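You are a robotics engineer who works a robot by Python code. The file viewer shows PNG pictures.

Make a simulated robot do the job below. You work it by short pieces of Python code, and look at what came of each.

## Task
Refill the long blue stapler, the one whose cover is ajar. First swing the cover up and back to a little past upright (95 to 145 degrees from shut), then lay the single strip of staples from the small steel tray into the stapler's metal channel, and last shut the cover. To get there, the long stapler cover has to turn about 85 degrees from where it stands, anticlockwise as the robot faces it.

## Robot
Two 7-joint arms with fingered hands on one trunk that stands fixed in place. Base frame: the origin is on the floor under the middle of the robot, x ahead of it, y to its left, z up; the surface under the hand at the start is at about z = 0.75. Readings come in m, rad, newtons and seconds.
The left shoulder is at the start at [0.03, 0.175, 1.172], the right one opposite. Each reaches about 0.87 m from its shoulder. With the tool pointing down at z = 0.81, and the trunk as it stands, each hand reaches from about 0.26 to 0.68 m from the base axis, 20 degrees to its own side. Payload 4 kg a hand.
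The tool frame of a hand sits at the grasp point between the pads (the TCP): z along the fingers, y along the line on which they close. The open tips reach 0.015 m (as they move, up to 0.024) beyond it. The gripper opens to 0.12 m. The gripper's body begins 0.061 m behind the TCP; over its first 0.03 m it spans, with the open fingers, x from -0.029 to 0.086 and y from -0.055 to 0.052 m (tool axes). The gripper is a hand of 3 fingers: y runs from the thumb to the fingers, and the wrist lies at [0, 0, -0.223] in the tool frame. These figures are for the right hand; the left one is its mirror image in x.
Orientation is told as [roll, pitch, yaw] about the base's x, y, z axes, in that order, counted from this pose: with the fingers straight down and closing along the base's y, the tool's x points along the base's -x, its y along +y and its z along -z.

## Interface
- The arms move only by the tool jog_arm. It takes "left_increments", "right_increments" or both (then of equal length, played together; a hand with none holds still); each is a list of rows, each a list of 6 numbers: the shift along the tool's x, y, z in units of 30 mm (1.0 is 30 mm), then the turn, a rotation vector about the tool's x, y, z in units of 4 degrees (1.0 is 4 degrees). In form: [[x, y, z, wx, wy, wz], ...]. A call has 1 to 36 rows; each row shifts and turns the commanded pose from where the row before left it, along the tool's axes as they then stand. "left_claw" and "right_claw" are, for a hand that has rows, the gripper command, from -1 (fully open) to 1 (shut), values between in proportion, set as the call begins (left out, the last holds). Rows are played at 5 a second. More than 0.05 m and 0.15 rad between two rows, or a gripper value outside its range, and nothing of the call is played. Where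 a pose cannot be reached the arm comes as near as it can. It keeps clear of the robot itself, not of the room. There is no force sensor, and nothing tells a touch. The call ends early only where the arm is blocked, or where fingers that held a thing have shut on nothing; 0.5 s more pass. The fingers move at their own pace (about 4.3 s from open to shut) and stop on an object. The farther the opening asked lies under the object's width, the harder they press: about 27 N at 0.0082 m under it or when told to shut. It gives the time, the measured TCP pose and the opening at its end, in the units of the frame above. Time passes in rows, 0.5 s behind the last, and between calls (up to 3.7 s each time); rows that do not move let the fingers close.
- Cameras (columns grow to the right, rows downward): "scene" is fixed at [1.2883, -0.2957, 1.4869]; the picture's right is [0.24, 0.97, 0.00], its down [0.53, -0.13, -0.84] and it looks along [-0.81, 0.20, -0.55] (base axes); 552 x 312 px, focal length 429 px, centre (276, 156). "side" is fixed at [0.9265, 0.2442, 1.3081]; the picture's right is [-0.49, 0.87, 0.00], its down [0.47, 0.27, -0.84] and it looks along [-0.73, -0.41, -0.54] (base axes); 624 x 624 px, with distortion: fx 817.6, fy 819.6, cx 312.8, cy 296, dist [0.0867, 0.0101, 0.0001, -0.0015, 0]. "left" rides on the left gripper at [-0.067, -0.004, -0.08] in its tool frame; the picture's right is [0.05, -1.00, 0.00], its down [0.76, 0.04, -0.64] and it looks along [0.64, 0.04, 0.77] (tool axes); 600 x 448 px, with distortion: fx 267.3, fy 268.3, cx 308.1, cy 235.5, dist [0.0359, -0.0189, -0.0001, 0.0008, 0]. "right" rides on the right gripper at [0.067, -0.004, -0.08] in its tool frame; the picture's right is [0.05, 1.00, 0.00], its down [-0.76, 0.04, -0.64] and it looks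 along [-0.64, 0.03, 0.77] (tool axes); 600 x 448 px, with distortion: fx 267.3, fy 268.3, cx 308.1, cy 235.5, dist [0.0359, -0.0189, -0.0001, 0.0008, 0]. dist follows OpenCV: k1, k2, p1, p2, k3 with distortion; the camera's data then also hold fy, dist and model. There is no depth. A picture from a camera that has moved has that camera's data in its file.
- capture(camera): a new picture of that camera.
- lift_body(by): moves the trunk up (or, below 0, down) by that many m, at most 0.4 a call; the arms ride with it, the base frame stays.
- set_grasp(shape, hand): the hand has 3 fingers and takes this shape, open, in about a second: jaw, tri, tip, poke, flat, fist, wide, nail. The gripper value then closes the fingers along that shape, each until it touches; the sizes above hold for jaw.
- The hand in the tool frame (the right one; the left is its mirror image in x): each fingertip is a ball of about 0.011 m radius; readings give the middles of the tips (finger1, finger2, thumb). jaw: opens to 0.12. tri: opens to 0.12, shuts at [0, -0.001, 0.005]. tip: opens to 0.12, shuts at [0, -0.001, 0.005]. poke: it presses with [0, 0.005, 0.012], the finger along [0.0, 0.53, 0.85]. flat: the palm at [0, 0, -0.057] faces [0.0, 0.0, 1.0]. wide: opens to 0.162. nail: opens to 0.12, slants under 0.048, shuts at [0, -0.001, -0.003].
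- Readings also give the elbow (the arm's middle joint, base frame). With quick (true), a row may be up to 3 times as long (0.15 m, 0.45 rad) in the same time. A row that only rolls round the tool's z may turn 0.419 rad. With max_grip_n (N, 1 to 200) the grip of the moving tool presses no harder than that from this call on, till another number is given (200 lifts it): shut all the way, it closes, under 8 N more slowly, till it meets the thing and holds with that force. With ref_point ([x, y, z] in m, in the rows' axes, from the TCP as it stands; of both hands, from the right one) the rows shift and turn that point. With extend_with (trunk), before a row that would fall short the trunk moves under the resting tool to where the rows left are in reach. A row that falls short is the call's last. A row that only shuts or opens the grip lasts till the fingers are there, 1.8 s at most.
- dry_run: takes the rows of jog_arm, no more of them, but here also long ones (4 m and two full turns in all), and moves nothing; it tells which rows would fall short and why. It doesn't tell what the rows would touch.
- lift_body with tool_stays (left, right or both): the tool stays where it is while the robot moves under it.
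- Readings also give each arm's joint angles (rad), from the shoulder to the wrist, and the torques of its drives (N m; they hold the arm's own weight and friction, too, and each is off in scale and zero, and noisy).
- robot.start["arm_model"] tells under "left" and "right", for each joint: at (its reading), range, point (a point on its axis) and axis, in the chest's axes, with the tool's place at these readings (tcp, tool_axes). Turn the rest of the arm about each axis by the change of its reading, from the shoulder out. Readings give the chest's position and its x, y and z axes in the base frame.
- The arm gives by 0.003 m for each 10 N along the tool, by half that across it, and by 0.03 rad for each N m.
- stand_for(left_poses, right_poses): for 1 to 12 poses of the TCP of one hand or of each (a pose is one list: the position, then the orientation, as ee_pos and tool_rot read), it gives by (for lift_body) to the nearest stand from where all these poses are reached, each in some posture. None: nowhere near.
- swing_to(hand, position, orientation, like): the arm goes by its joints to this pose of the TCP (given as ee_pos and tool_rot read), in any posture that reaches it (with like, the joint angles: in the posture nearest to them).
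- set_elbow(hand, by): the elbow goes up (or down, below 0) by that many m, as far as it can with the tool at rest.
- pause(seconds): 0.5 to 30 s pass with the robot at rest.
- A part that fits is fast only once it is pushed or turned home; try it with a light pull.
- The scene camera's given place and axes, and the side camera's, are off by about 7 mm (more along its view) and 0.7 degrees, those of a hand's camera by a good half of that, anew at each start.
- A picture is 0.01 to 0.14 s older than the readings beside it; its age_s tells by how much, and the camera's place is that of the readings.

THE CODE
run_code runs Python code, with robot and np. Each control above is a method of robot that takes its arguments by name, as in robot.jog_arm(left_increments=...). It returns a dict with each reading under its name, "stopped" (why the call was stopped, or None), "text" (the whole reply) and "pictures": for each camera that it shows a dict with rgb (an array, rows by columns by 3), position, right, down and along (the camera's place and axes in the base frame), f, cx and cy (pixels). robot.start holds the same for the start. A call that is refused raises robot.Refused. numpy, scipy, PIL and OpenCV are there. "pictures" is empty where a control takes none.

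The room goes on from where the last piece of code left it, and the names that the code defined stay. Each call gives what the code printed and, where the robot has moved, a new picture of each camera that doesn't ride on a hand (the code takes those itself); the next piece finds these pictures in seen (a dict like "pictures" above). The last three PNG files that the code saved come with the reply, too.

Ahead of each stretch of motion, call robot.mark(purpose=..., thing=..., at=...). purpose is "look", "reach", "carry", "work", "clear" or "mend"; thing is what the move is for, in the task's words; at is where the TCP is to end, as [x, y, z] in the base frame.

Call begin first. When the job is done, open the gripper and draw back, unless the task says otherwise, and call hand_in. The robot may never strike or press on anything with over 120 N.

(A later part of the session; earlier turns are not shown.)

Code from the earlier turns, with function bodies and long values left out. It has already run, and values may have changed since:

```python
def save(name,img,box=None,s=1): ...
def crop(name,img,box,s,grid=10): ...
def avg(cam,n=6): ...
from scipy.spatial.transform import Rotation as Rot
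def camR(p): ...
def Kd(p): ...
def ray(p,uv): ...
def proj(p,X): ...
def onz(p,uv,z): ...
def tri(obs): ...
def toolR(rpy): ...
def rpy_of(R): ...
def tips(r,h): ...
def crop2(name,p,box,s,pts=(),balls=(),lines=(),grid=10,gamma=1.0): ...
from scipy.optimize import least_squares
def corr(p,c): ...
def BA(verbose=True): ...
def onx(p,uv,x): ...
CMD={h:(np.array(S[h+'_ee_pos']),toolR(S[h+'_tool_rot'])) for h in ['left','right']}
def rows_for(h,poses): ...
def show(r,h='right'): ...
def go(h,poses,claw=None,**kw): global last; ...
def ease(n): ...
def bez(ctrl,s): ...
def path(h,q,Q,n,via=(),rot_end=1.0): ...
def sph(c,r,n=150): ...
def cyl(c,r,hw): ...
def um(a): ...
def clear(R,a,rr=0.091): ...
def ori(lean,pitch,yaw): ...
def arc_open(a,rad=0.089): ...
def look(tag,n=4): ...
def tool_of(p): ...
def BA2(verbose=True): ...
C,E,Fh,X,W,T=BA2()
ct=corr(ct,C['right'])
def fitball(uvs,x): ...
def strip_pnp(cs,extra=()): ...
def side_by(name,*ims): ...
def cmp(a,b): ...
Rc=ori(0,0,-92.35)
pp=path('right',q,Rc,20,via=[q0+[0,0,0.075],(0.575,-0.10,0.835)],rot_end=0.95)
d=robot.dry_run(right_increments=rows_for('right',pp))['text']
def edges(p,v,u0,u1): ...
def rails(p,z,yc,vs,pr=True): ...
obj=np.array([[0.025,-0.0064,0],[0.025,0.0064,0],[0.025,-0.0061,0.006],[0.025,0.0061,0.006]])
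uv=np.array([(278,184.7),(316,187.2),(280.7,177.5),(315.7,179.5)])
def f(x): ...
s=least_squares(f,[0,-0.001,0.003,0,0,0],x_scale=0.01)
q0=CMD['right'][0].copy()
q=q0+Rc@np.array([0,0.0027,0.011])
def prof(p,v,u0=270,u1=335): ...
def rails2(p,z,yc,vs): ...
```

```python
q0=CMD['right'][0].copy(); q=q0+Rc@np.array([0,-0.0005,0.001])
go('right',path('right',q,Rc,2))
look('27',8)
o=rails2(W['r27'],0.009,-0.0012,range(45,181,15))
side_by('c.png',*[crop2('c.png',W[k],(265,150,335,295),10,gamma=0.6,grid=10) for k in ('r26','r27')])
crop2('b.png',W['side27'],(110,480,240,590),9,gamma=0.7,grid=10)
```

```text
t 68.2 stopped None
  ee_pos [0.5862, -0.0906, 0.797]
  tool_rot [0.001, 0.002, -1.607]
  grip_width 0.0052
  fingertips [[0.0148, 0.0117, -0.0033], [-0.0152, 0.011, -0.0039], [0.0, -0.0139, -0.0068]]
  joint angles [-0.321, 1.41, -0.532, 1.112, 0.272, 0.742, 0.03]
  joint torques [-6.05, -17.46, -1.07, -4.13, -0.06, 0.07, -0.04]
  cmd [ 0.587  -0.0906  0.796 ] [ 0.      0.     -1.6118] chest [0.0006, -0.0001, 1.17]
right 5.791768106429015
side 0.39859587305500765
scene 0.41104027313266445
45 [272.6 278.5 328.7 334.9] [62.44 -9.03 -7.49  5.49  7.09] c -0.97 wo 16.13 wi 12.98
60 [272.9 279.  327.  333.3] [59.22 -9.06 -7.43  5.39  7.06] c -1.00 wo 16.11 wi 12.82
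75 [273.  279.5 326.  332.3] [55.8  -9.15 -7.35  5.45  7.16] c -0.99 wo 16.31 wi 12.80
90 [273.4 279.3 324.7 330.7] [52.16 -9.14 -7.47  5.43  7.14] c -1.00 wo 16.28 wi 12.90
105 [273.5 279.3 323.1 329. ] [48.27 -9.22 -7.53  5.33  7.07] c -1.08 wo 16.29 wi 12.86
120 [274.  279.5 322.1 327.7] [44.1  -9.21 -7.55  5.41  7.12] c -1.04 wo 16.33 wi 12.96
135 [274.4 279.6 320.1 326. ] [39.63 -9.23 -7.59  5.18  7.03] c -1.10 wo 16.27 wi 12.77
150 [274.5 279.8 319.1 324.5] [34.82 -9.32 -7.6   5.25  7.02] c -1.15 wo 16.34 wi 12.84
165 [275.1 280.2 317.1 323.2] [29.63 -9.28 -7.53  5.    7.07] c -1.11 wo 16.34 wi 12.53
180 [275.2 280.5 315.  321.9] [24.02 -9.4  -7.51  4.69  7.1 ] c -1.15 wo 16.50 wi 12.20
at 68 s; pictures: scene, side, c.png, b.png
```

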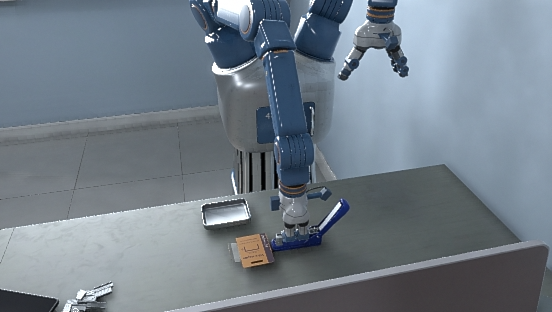

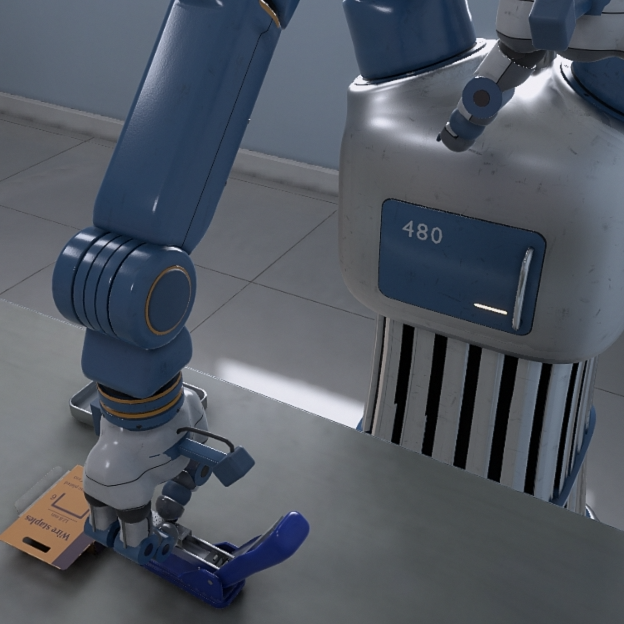

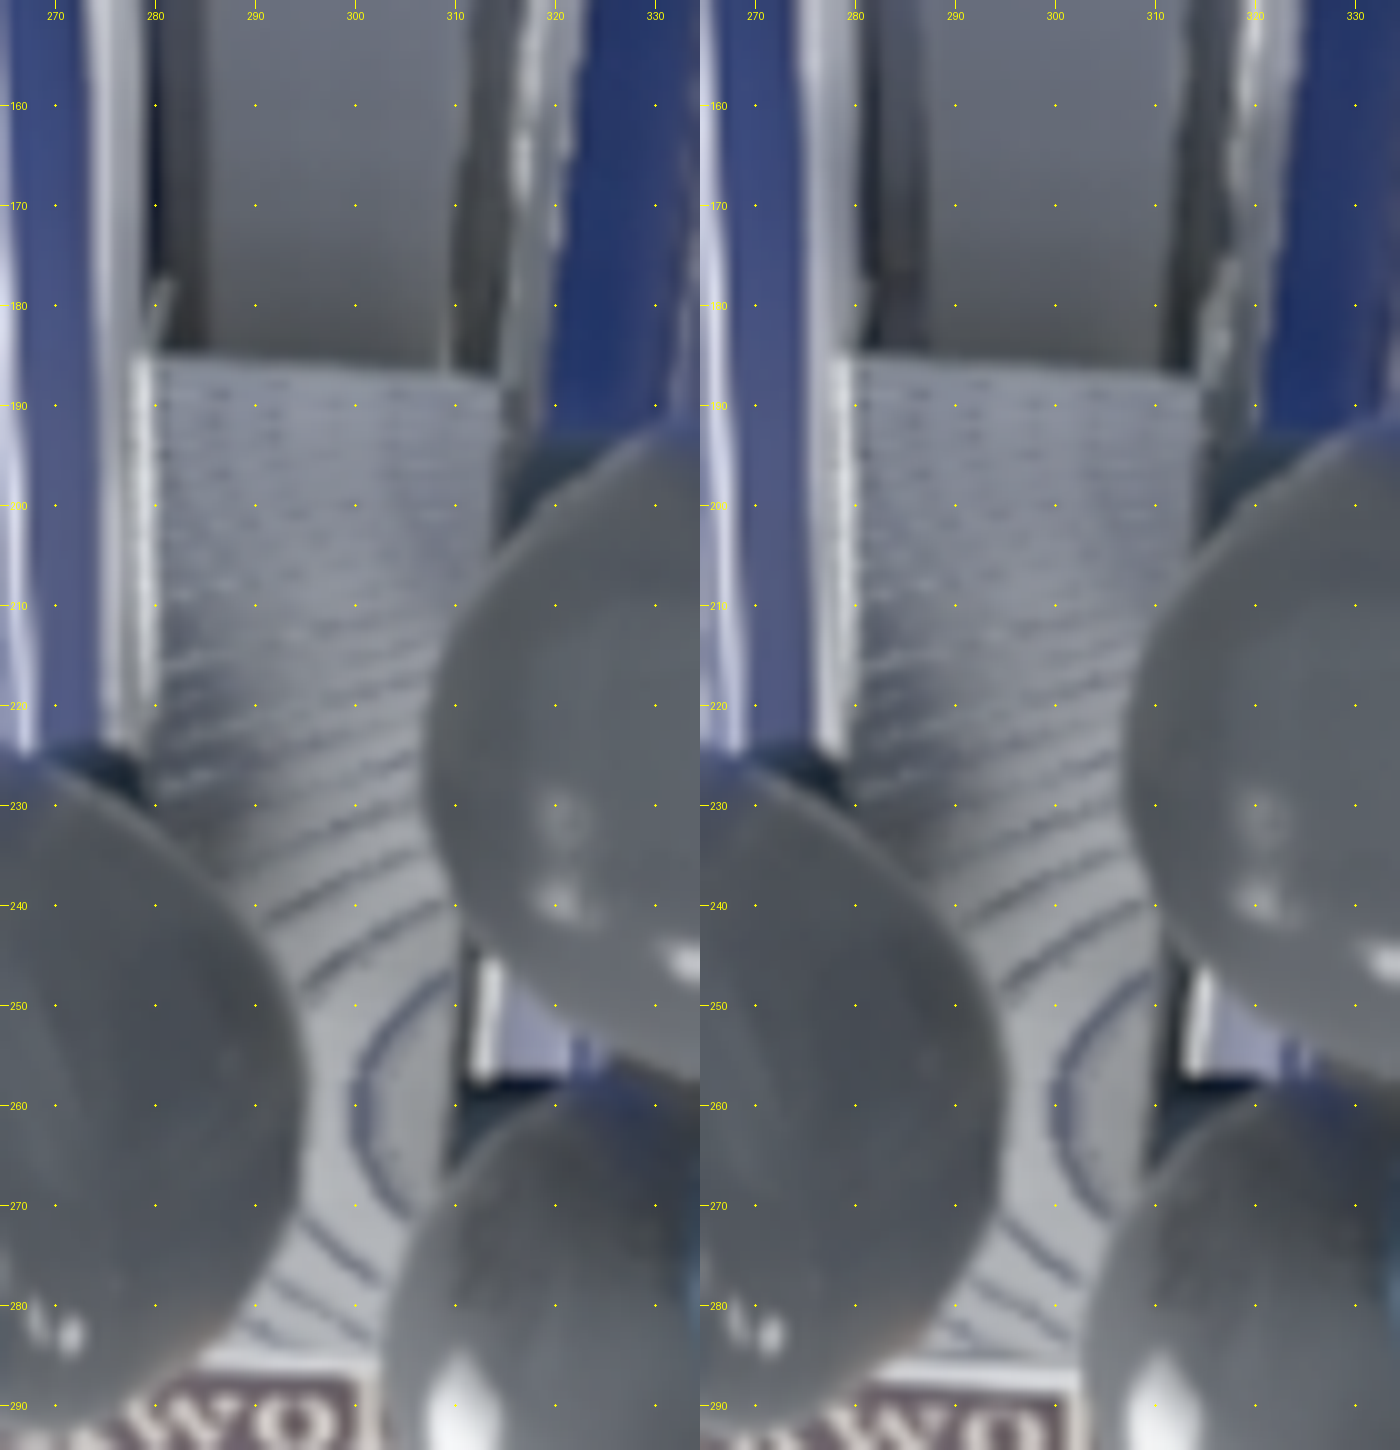

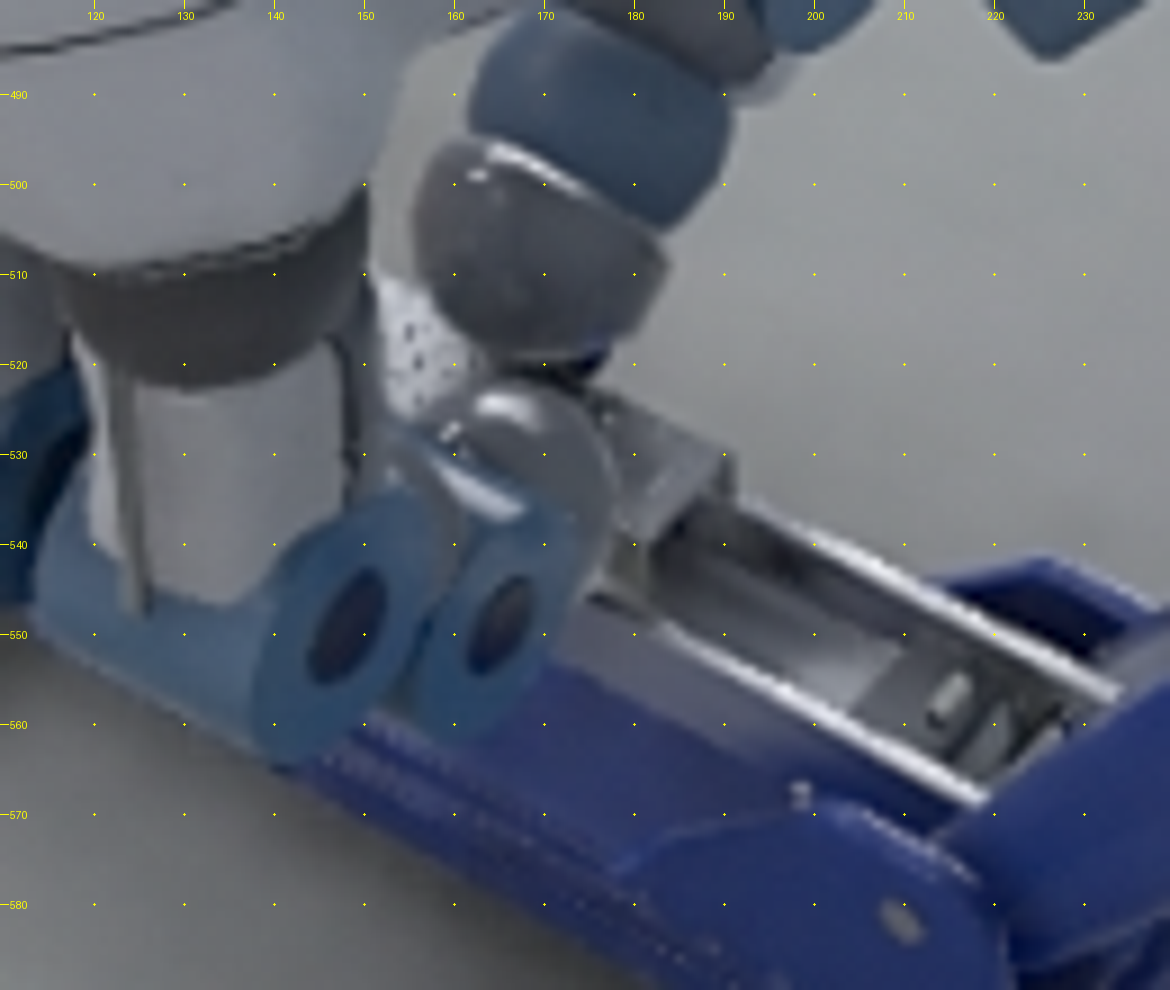

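```python
q0=CMD['right'][0].copy(); q=q0+Rc@np.array([0,0,0.0028])
go('right',path('right',q,Rc,5))
look('28',8)
o=rails2(W['r28'],0.0062,-0.0012,range(45,181,30))
side_by('c.png',*[crop2('c.png',W[k],(265,150,335,295),10,gamma=0.6,grid=10) for k in ('r27','r28')])
crop2('b.png',W['side28'],(110,480,240,590),9,gamma=0.7,grid=10)
```

```text
t 69.4 stopped None
  ee_pos [0.5859, -0.0906, 0.7954]
  tool_rot [-0.001, 0.002, -1.607]
  grip_width 0.0039
  fingertips [[0.0148, 0.0117, -0.0033], [-0.015, 0.0112, -0.0022], [-0.0001, -0.0135, -0.0055]]
  joint angles [-0.319, 1.414, -0.531, 1.107, 0.272, 0.744, 0.031]
  joint torques [-5.32, -16.28, -0.81, -4.09, 0.01, -0.09, -0.03]
  cmd [ 0.587  -0.0906  0.7932] [ 0.      0.     -1.6118] chest [0.0003, -0.0001, 1.17]
right 4.2615862145260754
side 0.3994801939513478
scene 0.40891223058342624
45 [271.5 275.5 329.9 335.9] [62.67 -8.99 -7.98  5.62  7.13] c -0.93 wo 16.12 wi 13.60
75 [269.3 279.2 326.7 332.9] [56.25 -9.8  -7.18  5.47  7.11] c -1.35 wo 16.92 wi 12.64
105 [273.3 276.  324.1 329.9] [48.97 -8.99 -8.19  5.45  7.11] c -0.94 wo 16.10 wi 13.64
135 [274.1 279.7 321.1 326.8] [40.61 -9.   -7.3   5.33  7.06] c -0.97 wo 16.06 wi 12.63
165 [275.1 280.  318.1 323.6] [30.94 -8.94 -7.33  5.19  6.97] c -0.99 wo 15.92 wi 12.52
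at 69 s; pictures: scene, side, c.png, b.png
```

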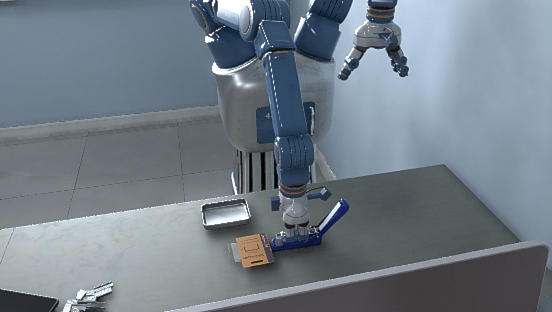

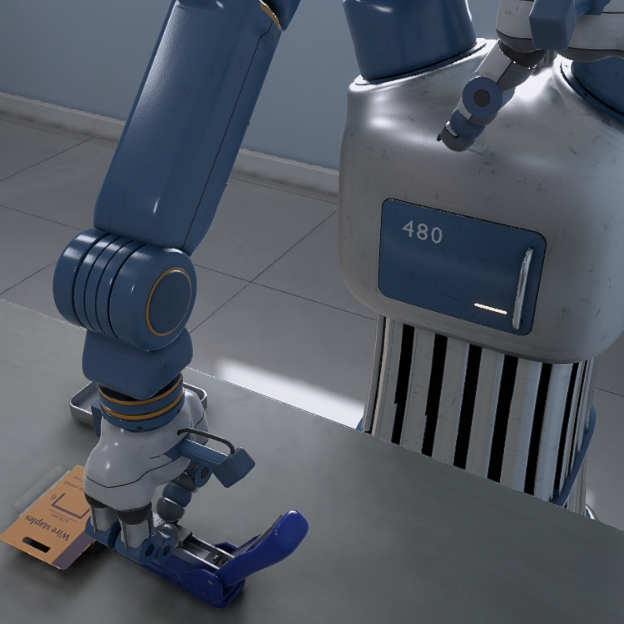

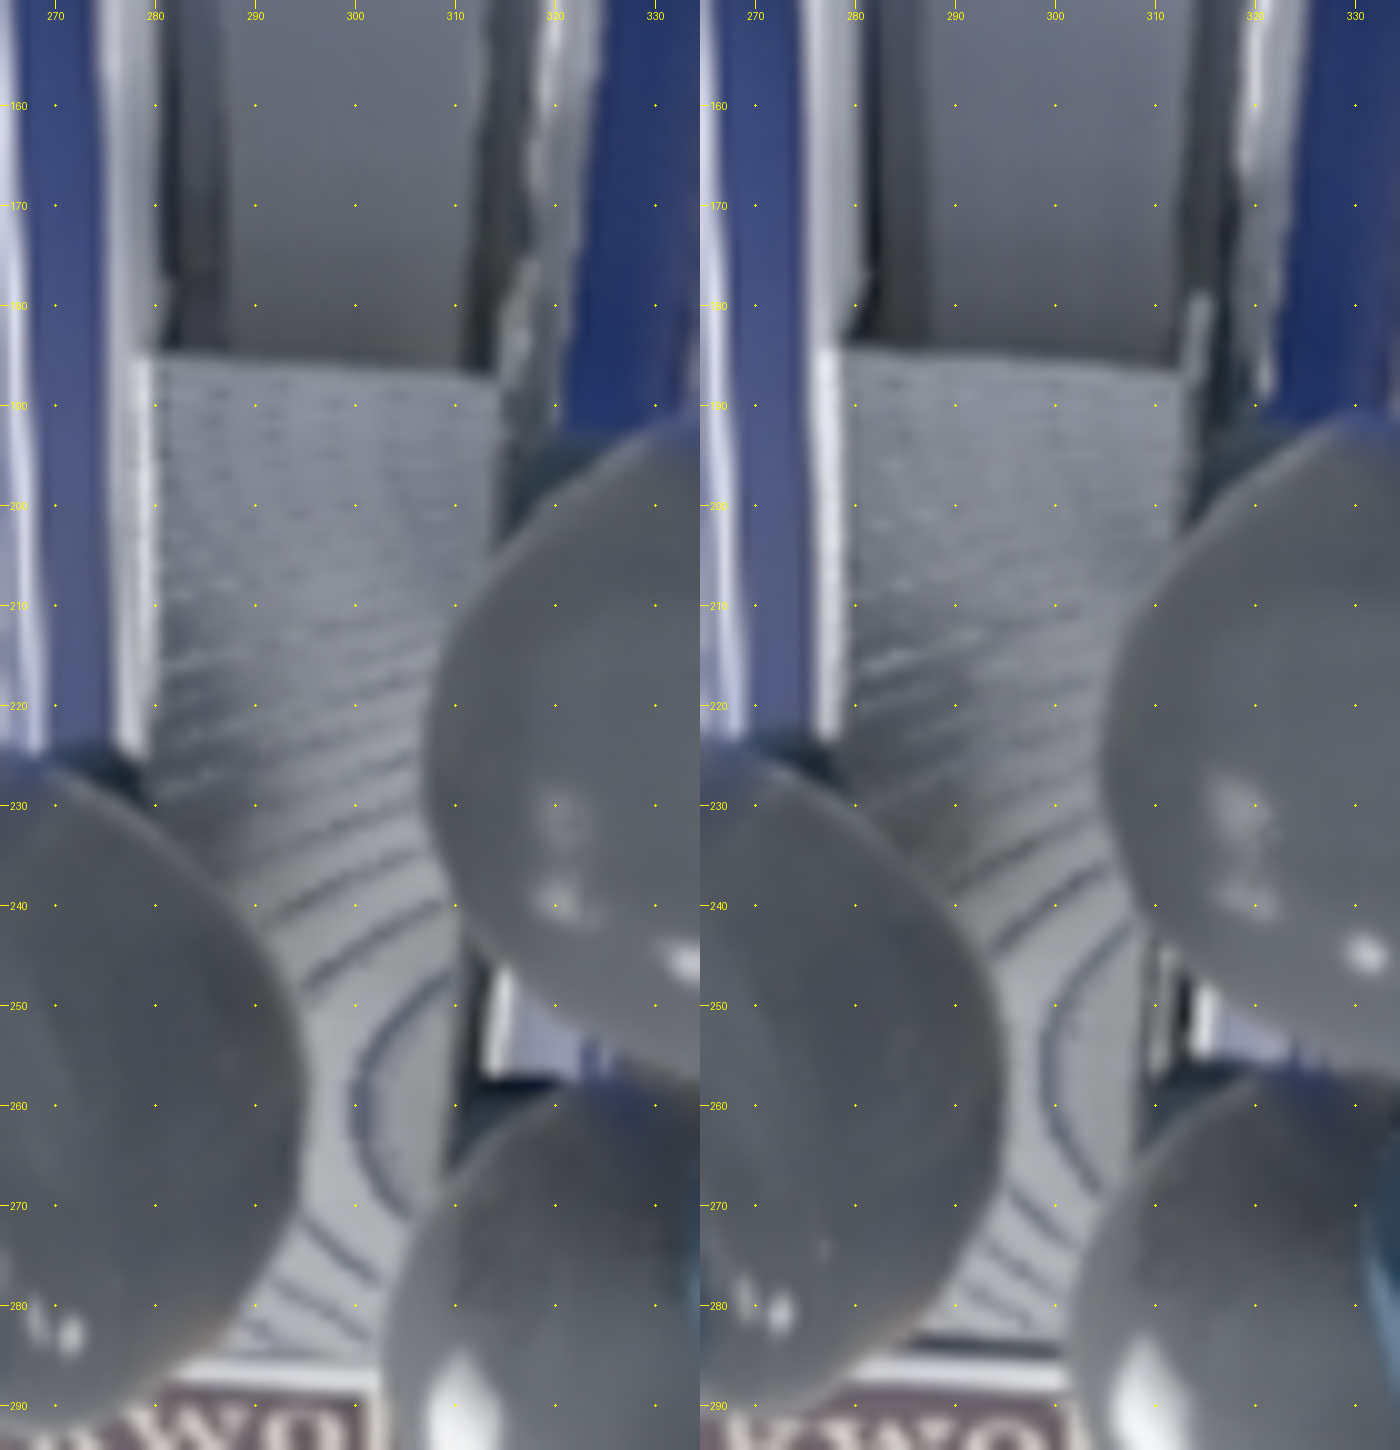

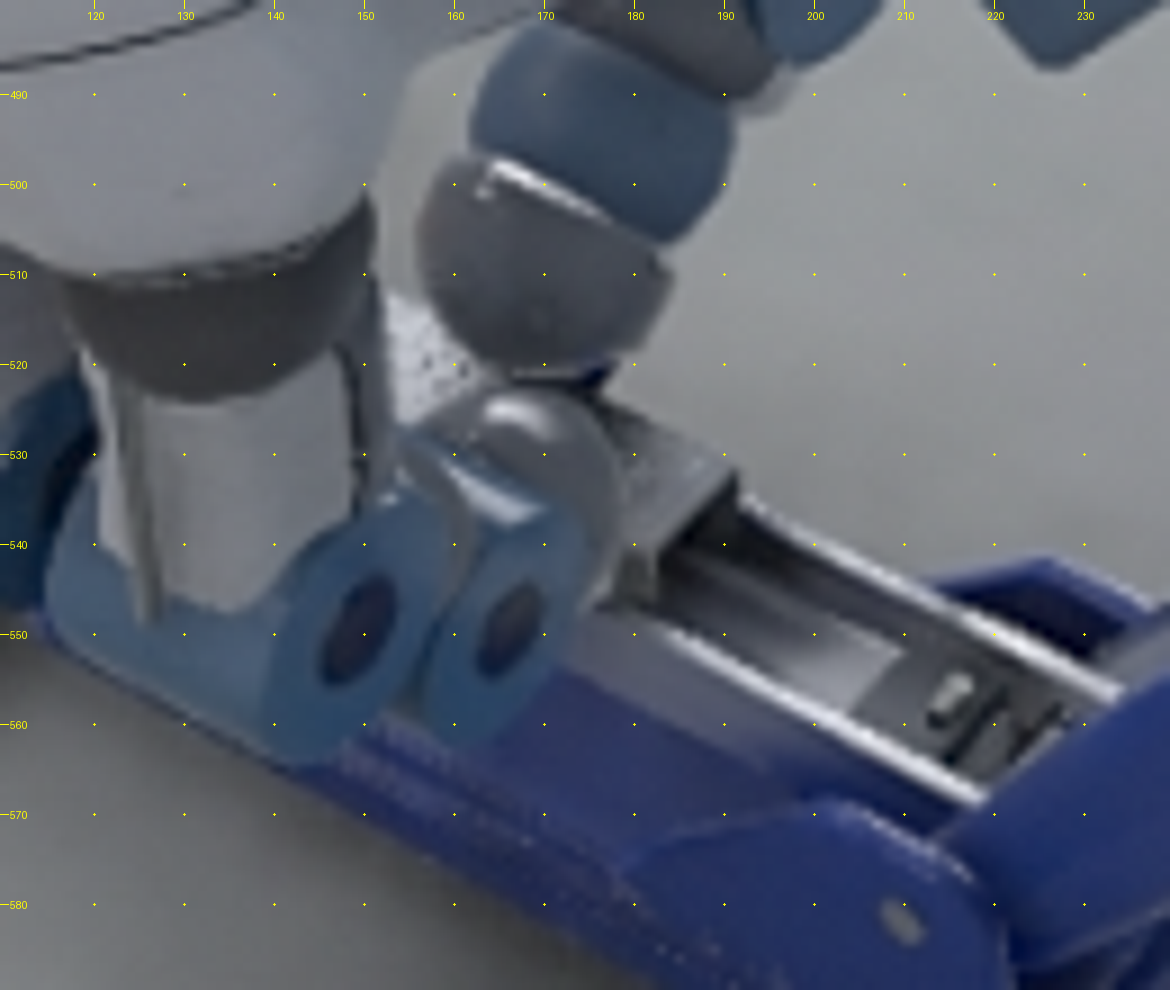

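```python
def strip_height(p,uv):
    # near top corner of the strip, on the plane of the channel's near inner wall
    o,d=ray(p,uv); a=np.array([0.5746+0.0016,-0.1259,0]); n=np.array([1,-0.042,0]); return o+d*((a-o)@n)/(d@n)
print(strip_height(W['side'],(191,530.3)),strip_height(W['side'],(191.5,531.8)))
robot.mark(purpose='clear',thing='strip of staples',at=(CMD['right'][0]+[0,0,0.0012]).tolist())
q0=CMD['right'][0].copy()
go('right',[(q0+[0,0,z],Rc) for z in (0.0004,0.0008,0.0012)],claw=1-2*0.012/0.12)
look('29',8)
side_by('c.png',*[crop2('c.png',W[k],(265,150,335,295),10,gamma=0.6,grid=10) for k in ('r28','r29')])
crop2('b.png',W['side29'],(110,480,240,590),9,gamma=0.7,grid=10)
```

```text
[ 0.5788 -0.0651  0.7945] [ 0.5788 -0.0648  0.793 ]
t 70.8 stopped None
  ee_pos [0.5856, -0.0916, 0.7943]
  tool_rot [0.001, 0.002, -1.607]
  grip_width 0.0122
  fingertips [[0.0144, 0.0164, -0.0036], [-0.015, 0.0162, -0.0028], [0.0008, -0.018, -0.005]]
  joint angles [-0.318, 1.415, -0.531, 1.107, 0.272, 0.742, 0.031]
  joint torques [-5.97, -17.48, -1.09, -4.14, -0.05, 0.06, -0.04]
  cmd [ 0.587  -0.0906  0.7944] [ 0.      0.     -1.6118] chest [0.0006, -0.0001, 1.17]
right 3.9395860495248445
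side 0.3989678357166338
scene 0.41086608138238573
at 71 s; pictures: scene, side, c.png, b.png
```

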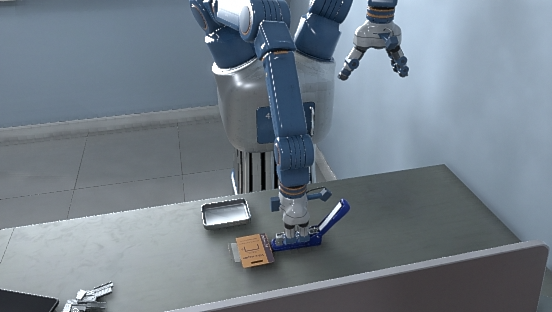

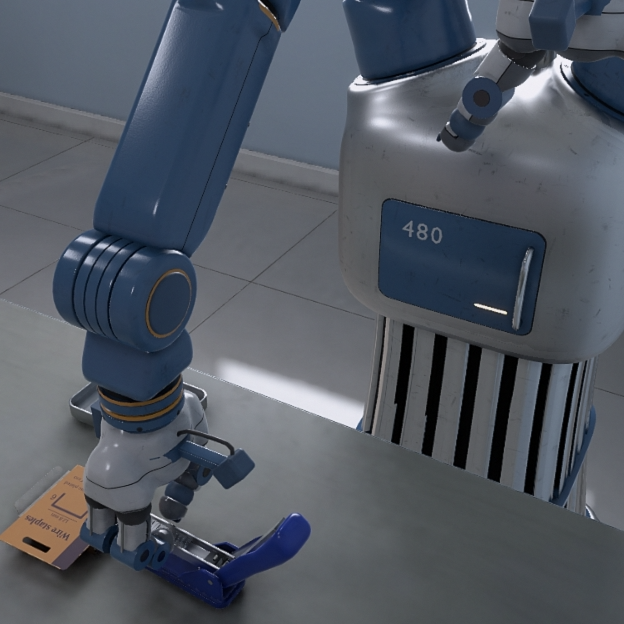

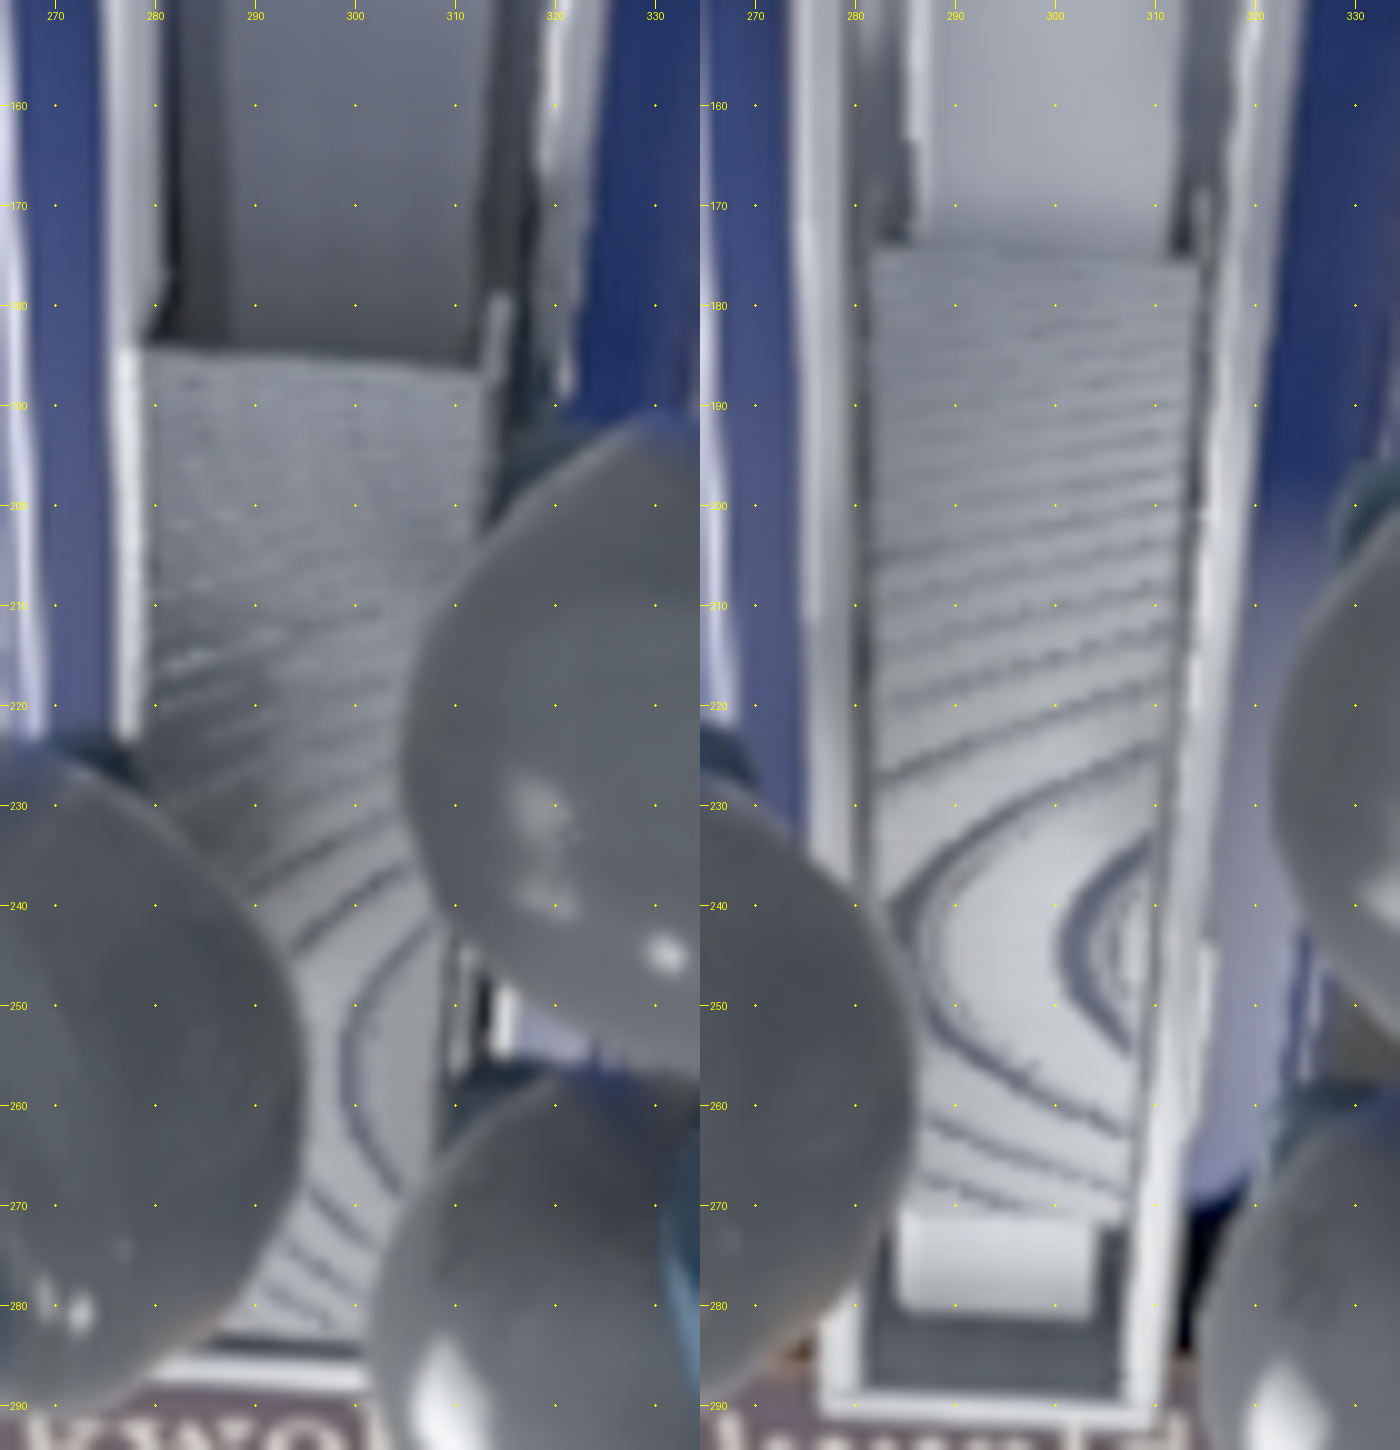

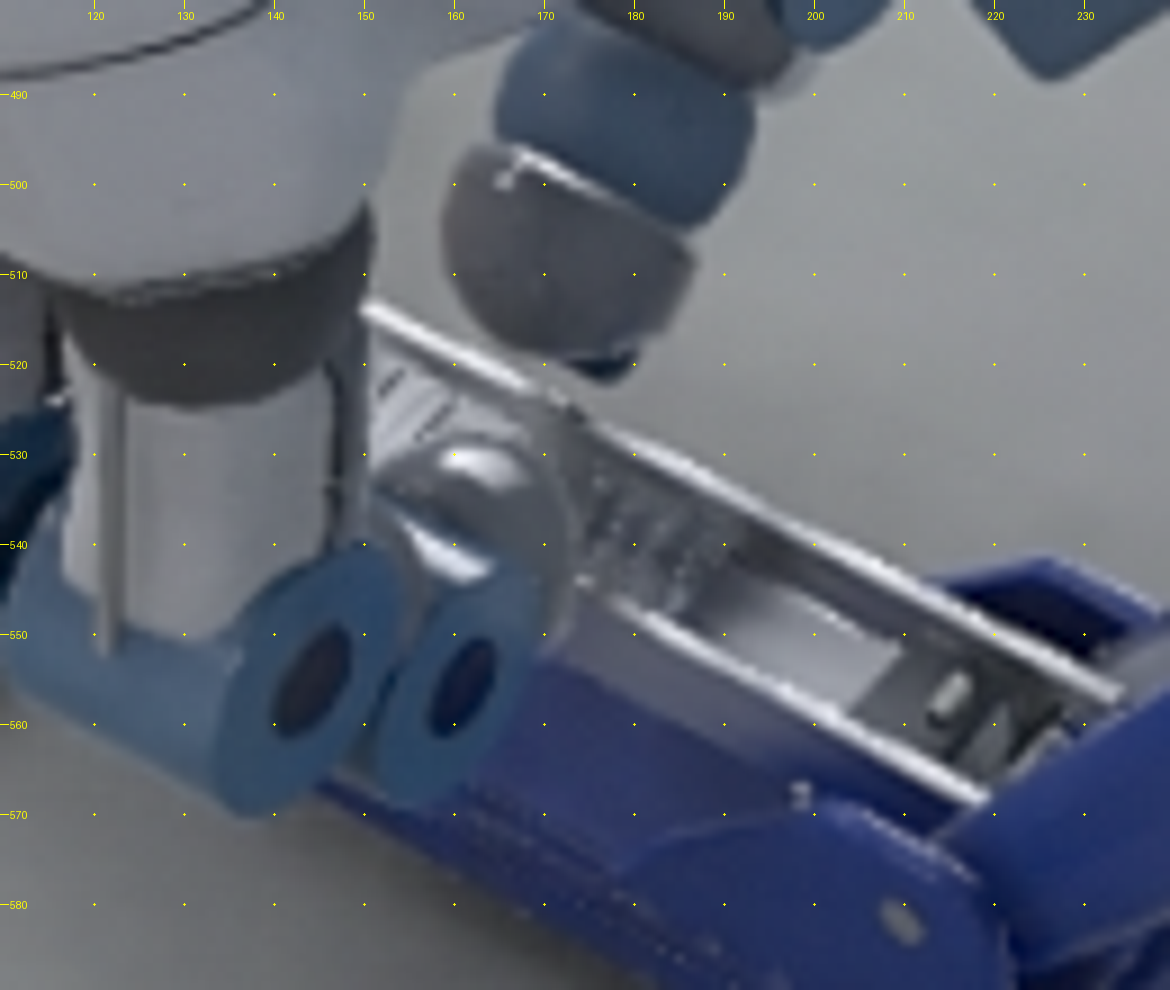

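```python
print(strip_pnp([(280.7,174),(315.5,175.7),(307.7,271.8),(280.8,270.3)]))
for uv in [(349,207),(341,198),(346,212)]: print(onx(W['scene'],uv,0.590))
print(onx(W['r3'],(285,232),0.590),onx(W['side'],(300,545),0.598))
def xs(y): return 0.584+(y+0.0906)*0.043
Hy,Hz=-0.029,0.781
def arc_shut(a):
    rad=np.interp(a,[24,70,125,143],[0.095,0.100,0.1075,0.1086]); y=Hy-rad*np.cos(np.radians(a))+0.015; z=Hz+rad*np.sin(np.radians(a))-0.005
    return np.array([xs(y)+np.interp(a,[40,100],[-0.001,-0.005]),y,z]),Rc
beh=arc_shut(143)[0]+[0,0.009,0]; q0=CMD['right'][0]
pp=path('right',beh,Rc,17,via=[q0+[0,0,0.12],(beh[0],0.09,0.96)])
print(np.array([p for p,_ in pp]))
print(robot.dry_run(right_increments=rows_for('right',pp))['text'])
```

```text
(array([-0.0002, -0.0016,  0.011 ,  0.0068]), array([-0.5, -0.1,  0.5,  0.3, -0. , -0.2,  0.1, -0. ]))
[0.59   0.048  0.8458]
[0.59   0.0255 0.877 ]
[0.59   0.0419 0.8317]
[0.59   0.0455 0.8519] [0.598  0.0476 0.8609]
[[ 0.587  -0.0905  0.798 ]
 [ 0.587  -0.0898  0.8078]
 [ 0.587  -0.0871  0.8225]
 [ 0.5869 -0.081   0.8402]
 [ 0.5869 -0.0704  0.859 ]
 [ 0.5868 -0.055   0.877 ]
 [ 0.5867 -0.0354  0.8923]
 [ 0.5866 -0.013   0.9036]
 [ 0.5864  0.0103  0.9097]
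 [ 0.5863  0.0323  0.9101]
 [ 0.5862  0.0512  0.9049]
 [ 0.5861  0.0656  0.895 ]
 [ 0.5861  0.0751  0.8818]
 [ 0.586   0.0801  0.8674]
 [ 0.586   0.0819  0.8543]
 [ 0.586   0.0819  0.8449]
 [ 0.586   0.0817  0.8414]]
every row is in reach
right fingertips at the last pose, as now bent (base frame): [[0.601, 0.096, 0.846], [0.6, 0.066, 0.845], [0.566, 0.082, 0.847]]
at 71 s; pictures: scene, side
```

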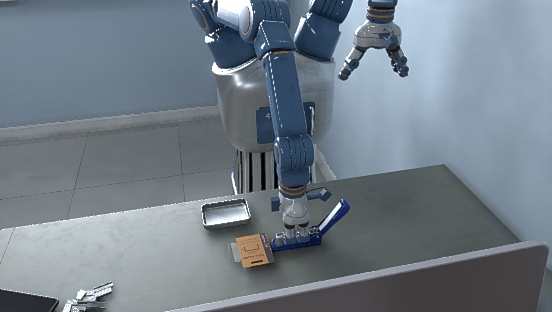

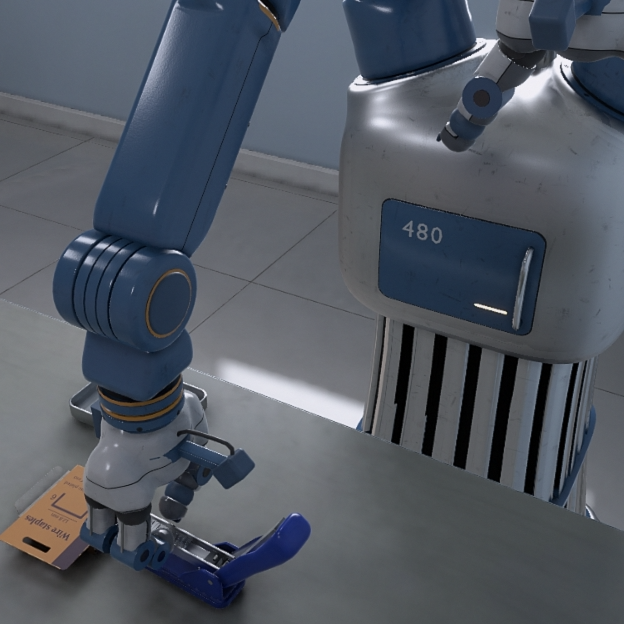

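```python
beh=arc_shut(143)[0]+[0,0.012,0.002]
robot.mark(purpose='reach',thing='long stapler cover',at=beh.tolist())
pp=path('right',beh,Rc,17,via=[q0+[0,0,0.125],(beh[0],0.095,0.962)])
go('right',pp,claw=0.985)
look('30',4)
crop2('b.png',W['side30'],(100,420,420,624),4,gamma=0.7,grid=20)
crop2('c.png',W['scene30'],(260,160,390,260),9,gamma=0.7,grid=10)
crop2('a.png',W['r30'],(100,100,500,448),2.5,gamma=0.7,grid=50)
```

```text
t 74.7 stopped None
  ee_pos [0.5858, 0.0843, 0.8428]
  tool_rot [0.0, 0.002, -1.613]
  grip_width 0.0
  fingertips [[0.0152, 0.0057, -0.0021], [-0.016, 0.0048, -0.002], [0.0, -0.0079, -0.0044]]
  joint angles [-0.555, 1.566, -0.548, 0.764, 0.286, 1.018, 0.367]
  joint torques [-5.96, -19.11, -1.05, -4.67, -0.03, -0.02, -0.07]
  cmd [0.586  0.0847 0.8434] [ 0.      0.     -1.6118] chest [0.0007, -0.0001, 1.1696]
right 1.790438988030659
side 0.40786840140806485
scene 0.4149750712250712
at 78 s; pictures: scene, side, b.png, c.png, a.png
```

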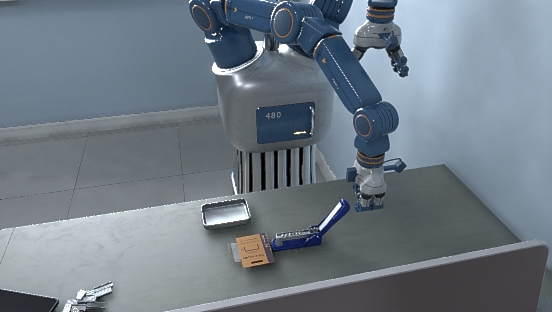

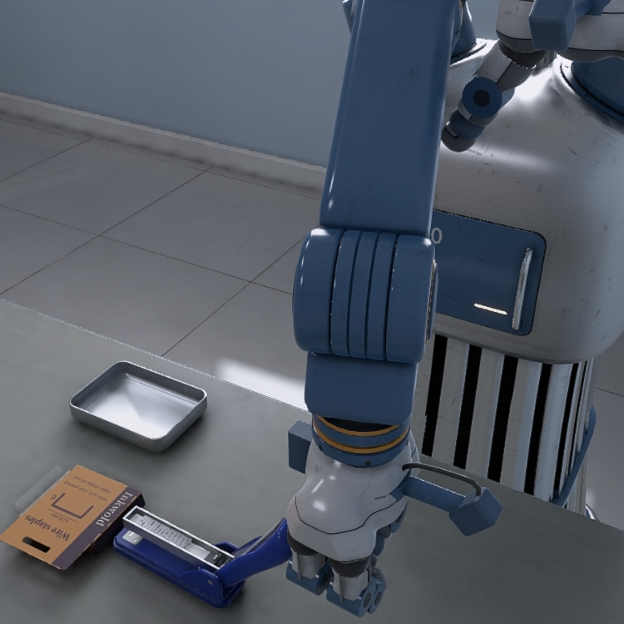

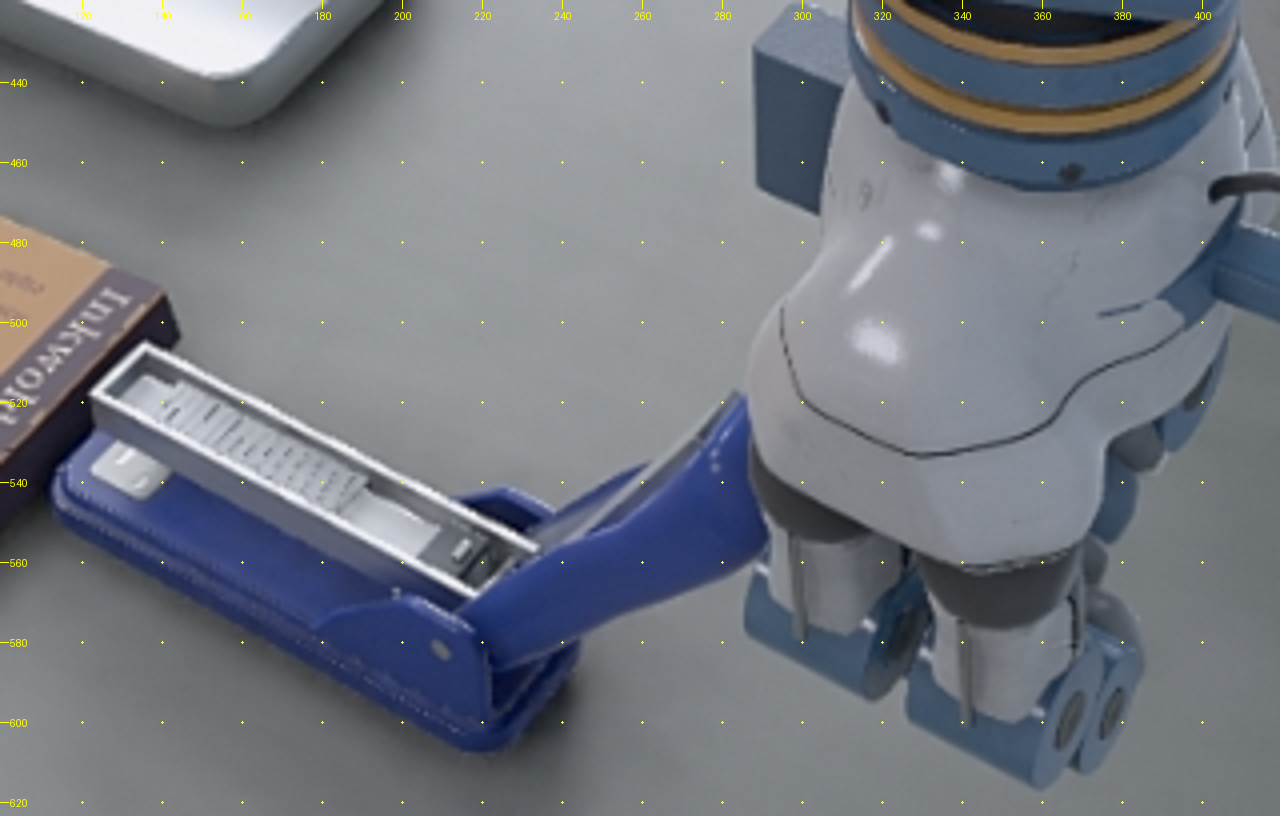

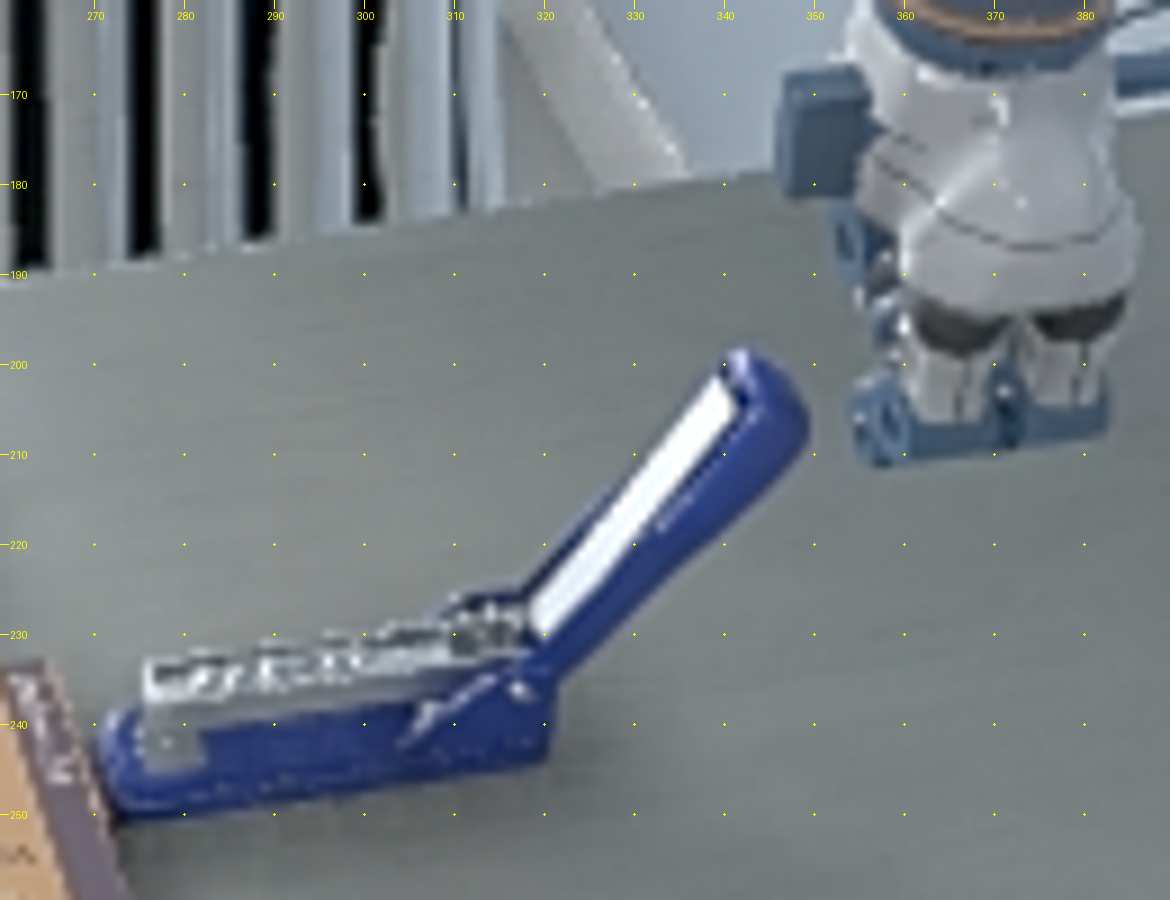

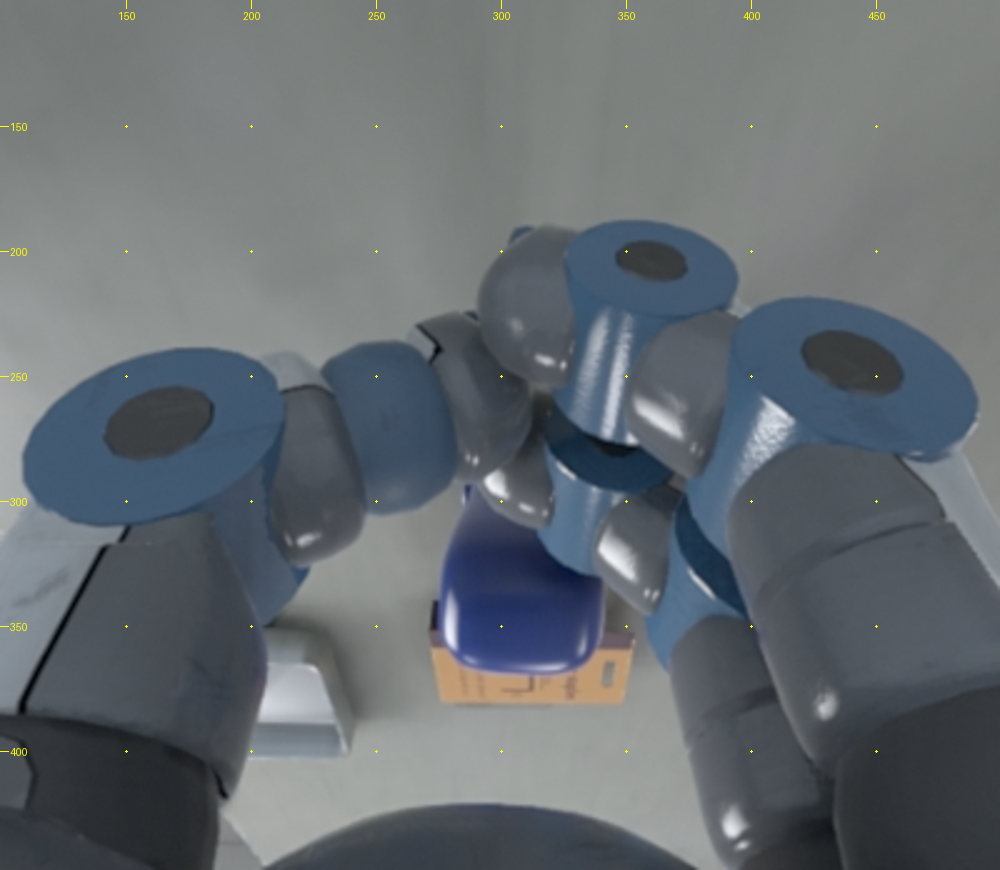

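```python
def arc_shut(a):
    rad=np.interp(a,[24,70,120,141],[0.095,0.101,0.108,0.111]); y=Hy-rad*np.cos(np.radians(a))+0.015; z=Hz+rad*np.sin(np.radians(a))-0.005
    return np.array([xs(y)+np.interp(a,[40,100],[-0.001,-0.007]),y,z]),Rc
robot.mark(purpose='work',thing='long stapler cover',at=arc_shut(24)[0].tolist())
p1=arc_shut(141)[0]; q0=CMD['right'][0]
t=np.arange(1,21)/20; s=0.35*t+0.65*t*t*(3-2*t)
pp=[(q0+(p1-q0)*k,Rc) for k in (0.2,0.6,1.0)]+[arc_shut(141-(141-37)*k) for k in s]
go('right',pp)
look('31',4)
crop2('b.png',W['side31'],(70,420,290,624),5.5,gamma=0.7,grid=20)
crop2('c.png',W['scene31'],(250,170,350,260),11,gamma=0.7,grid=10)
crop2('a.png',W['r31'],(100,0,500,348),2.5,gamma=0.7,grid=50)
```

```text
t 83.1 stopped None
  ee_pos [0.5823, -0.0902, 0.8347]
  tool_rot [0.0, 0.002, -1.613]
  grip_width 0.0
  fingertips [[0.0152, 0.0057, -0.0021], [-0.016, 0.0048, -0.002], [0.0, -0.0079, -0.0044]]
  joint angles [-0.37, 1.321, -0.557, 1.196, 0.286, 0.763, 0.023]
  joint torques [-6.15, -17.31, -0.96, -3.91, 0.0, 0.04, -0.05]
  cmd [ 0.583  -0.0912  0.8342] [ 0.      0.     -1.6118] chest [0.0007, 0.0, 1.1699]
right 3.348153462099776
side 0.40930959620863466
scene 0.41606280193236717
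at 86 s; pictures: scene, side, b.png, c.png, a.png
```

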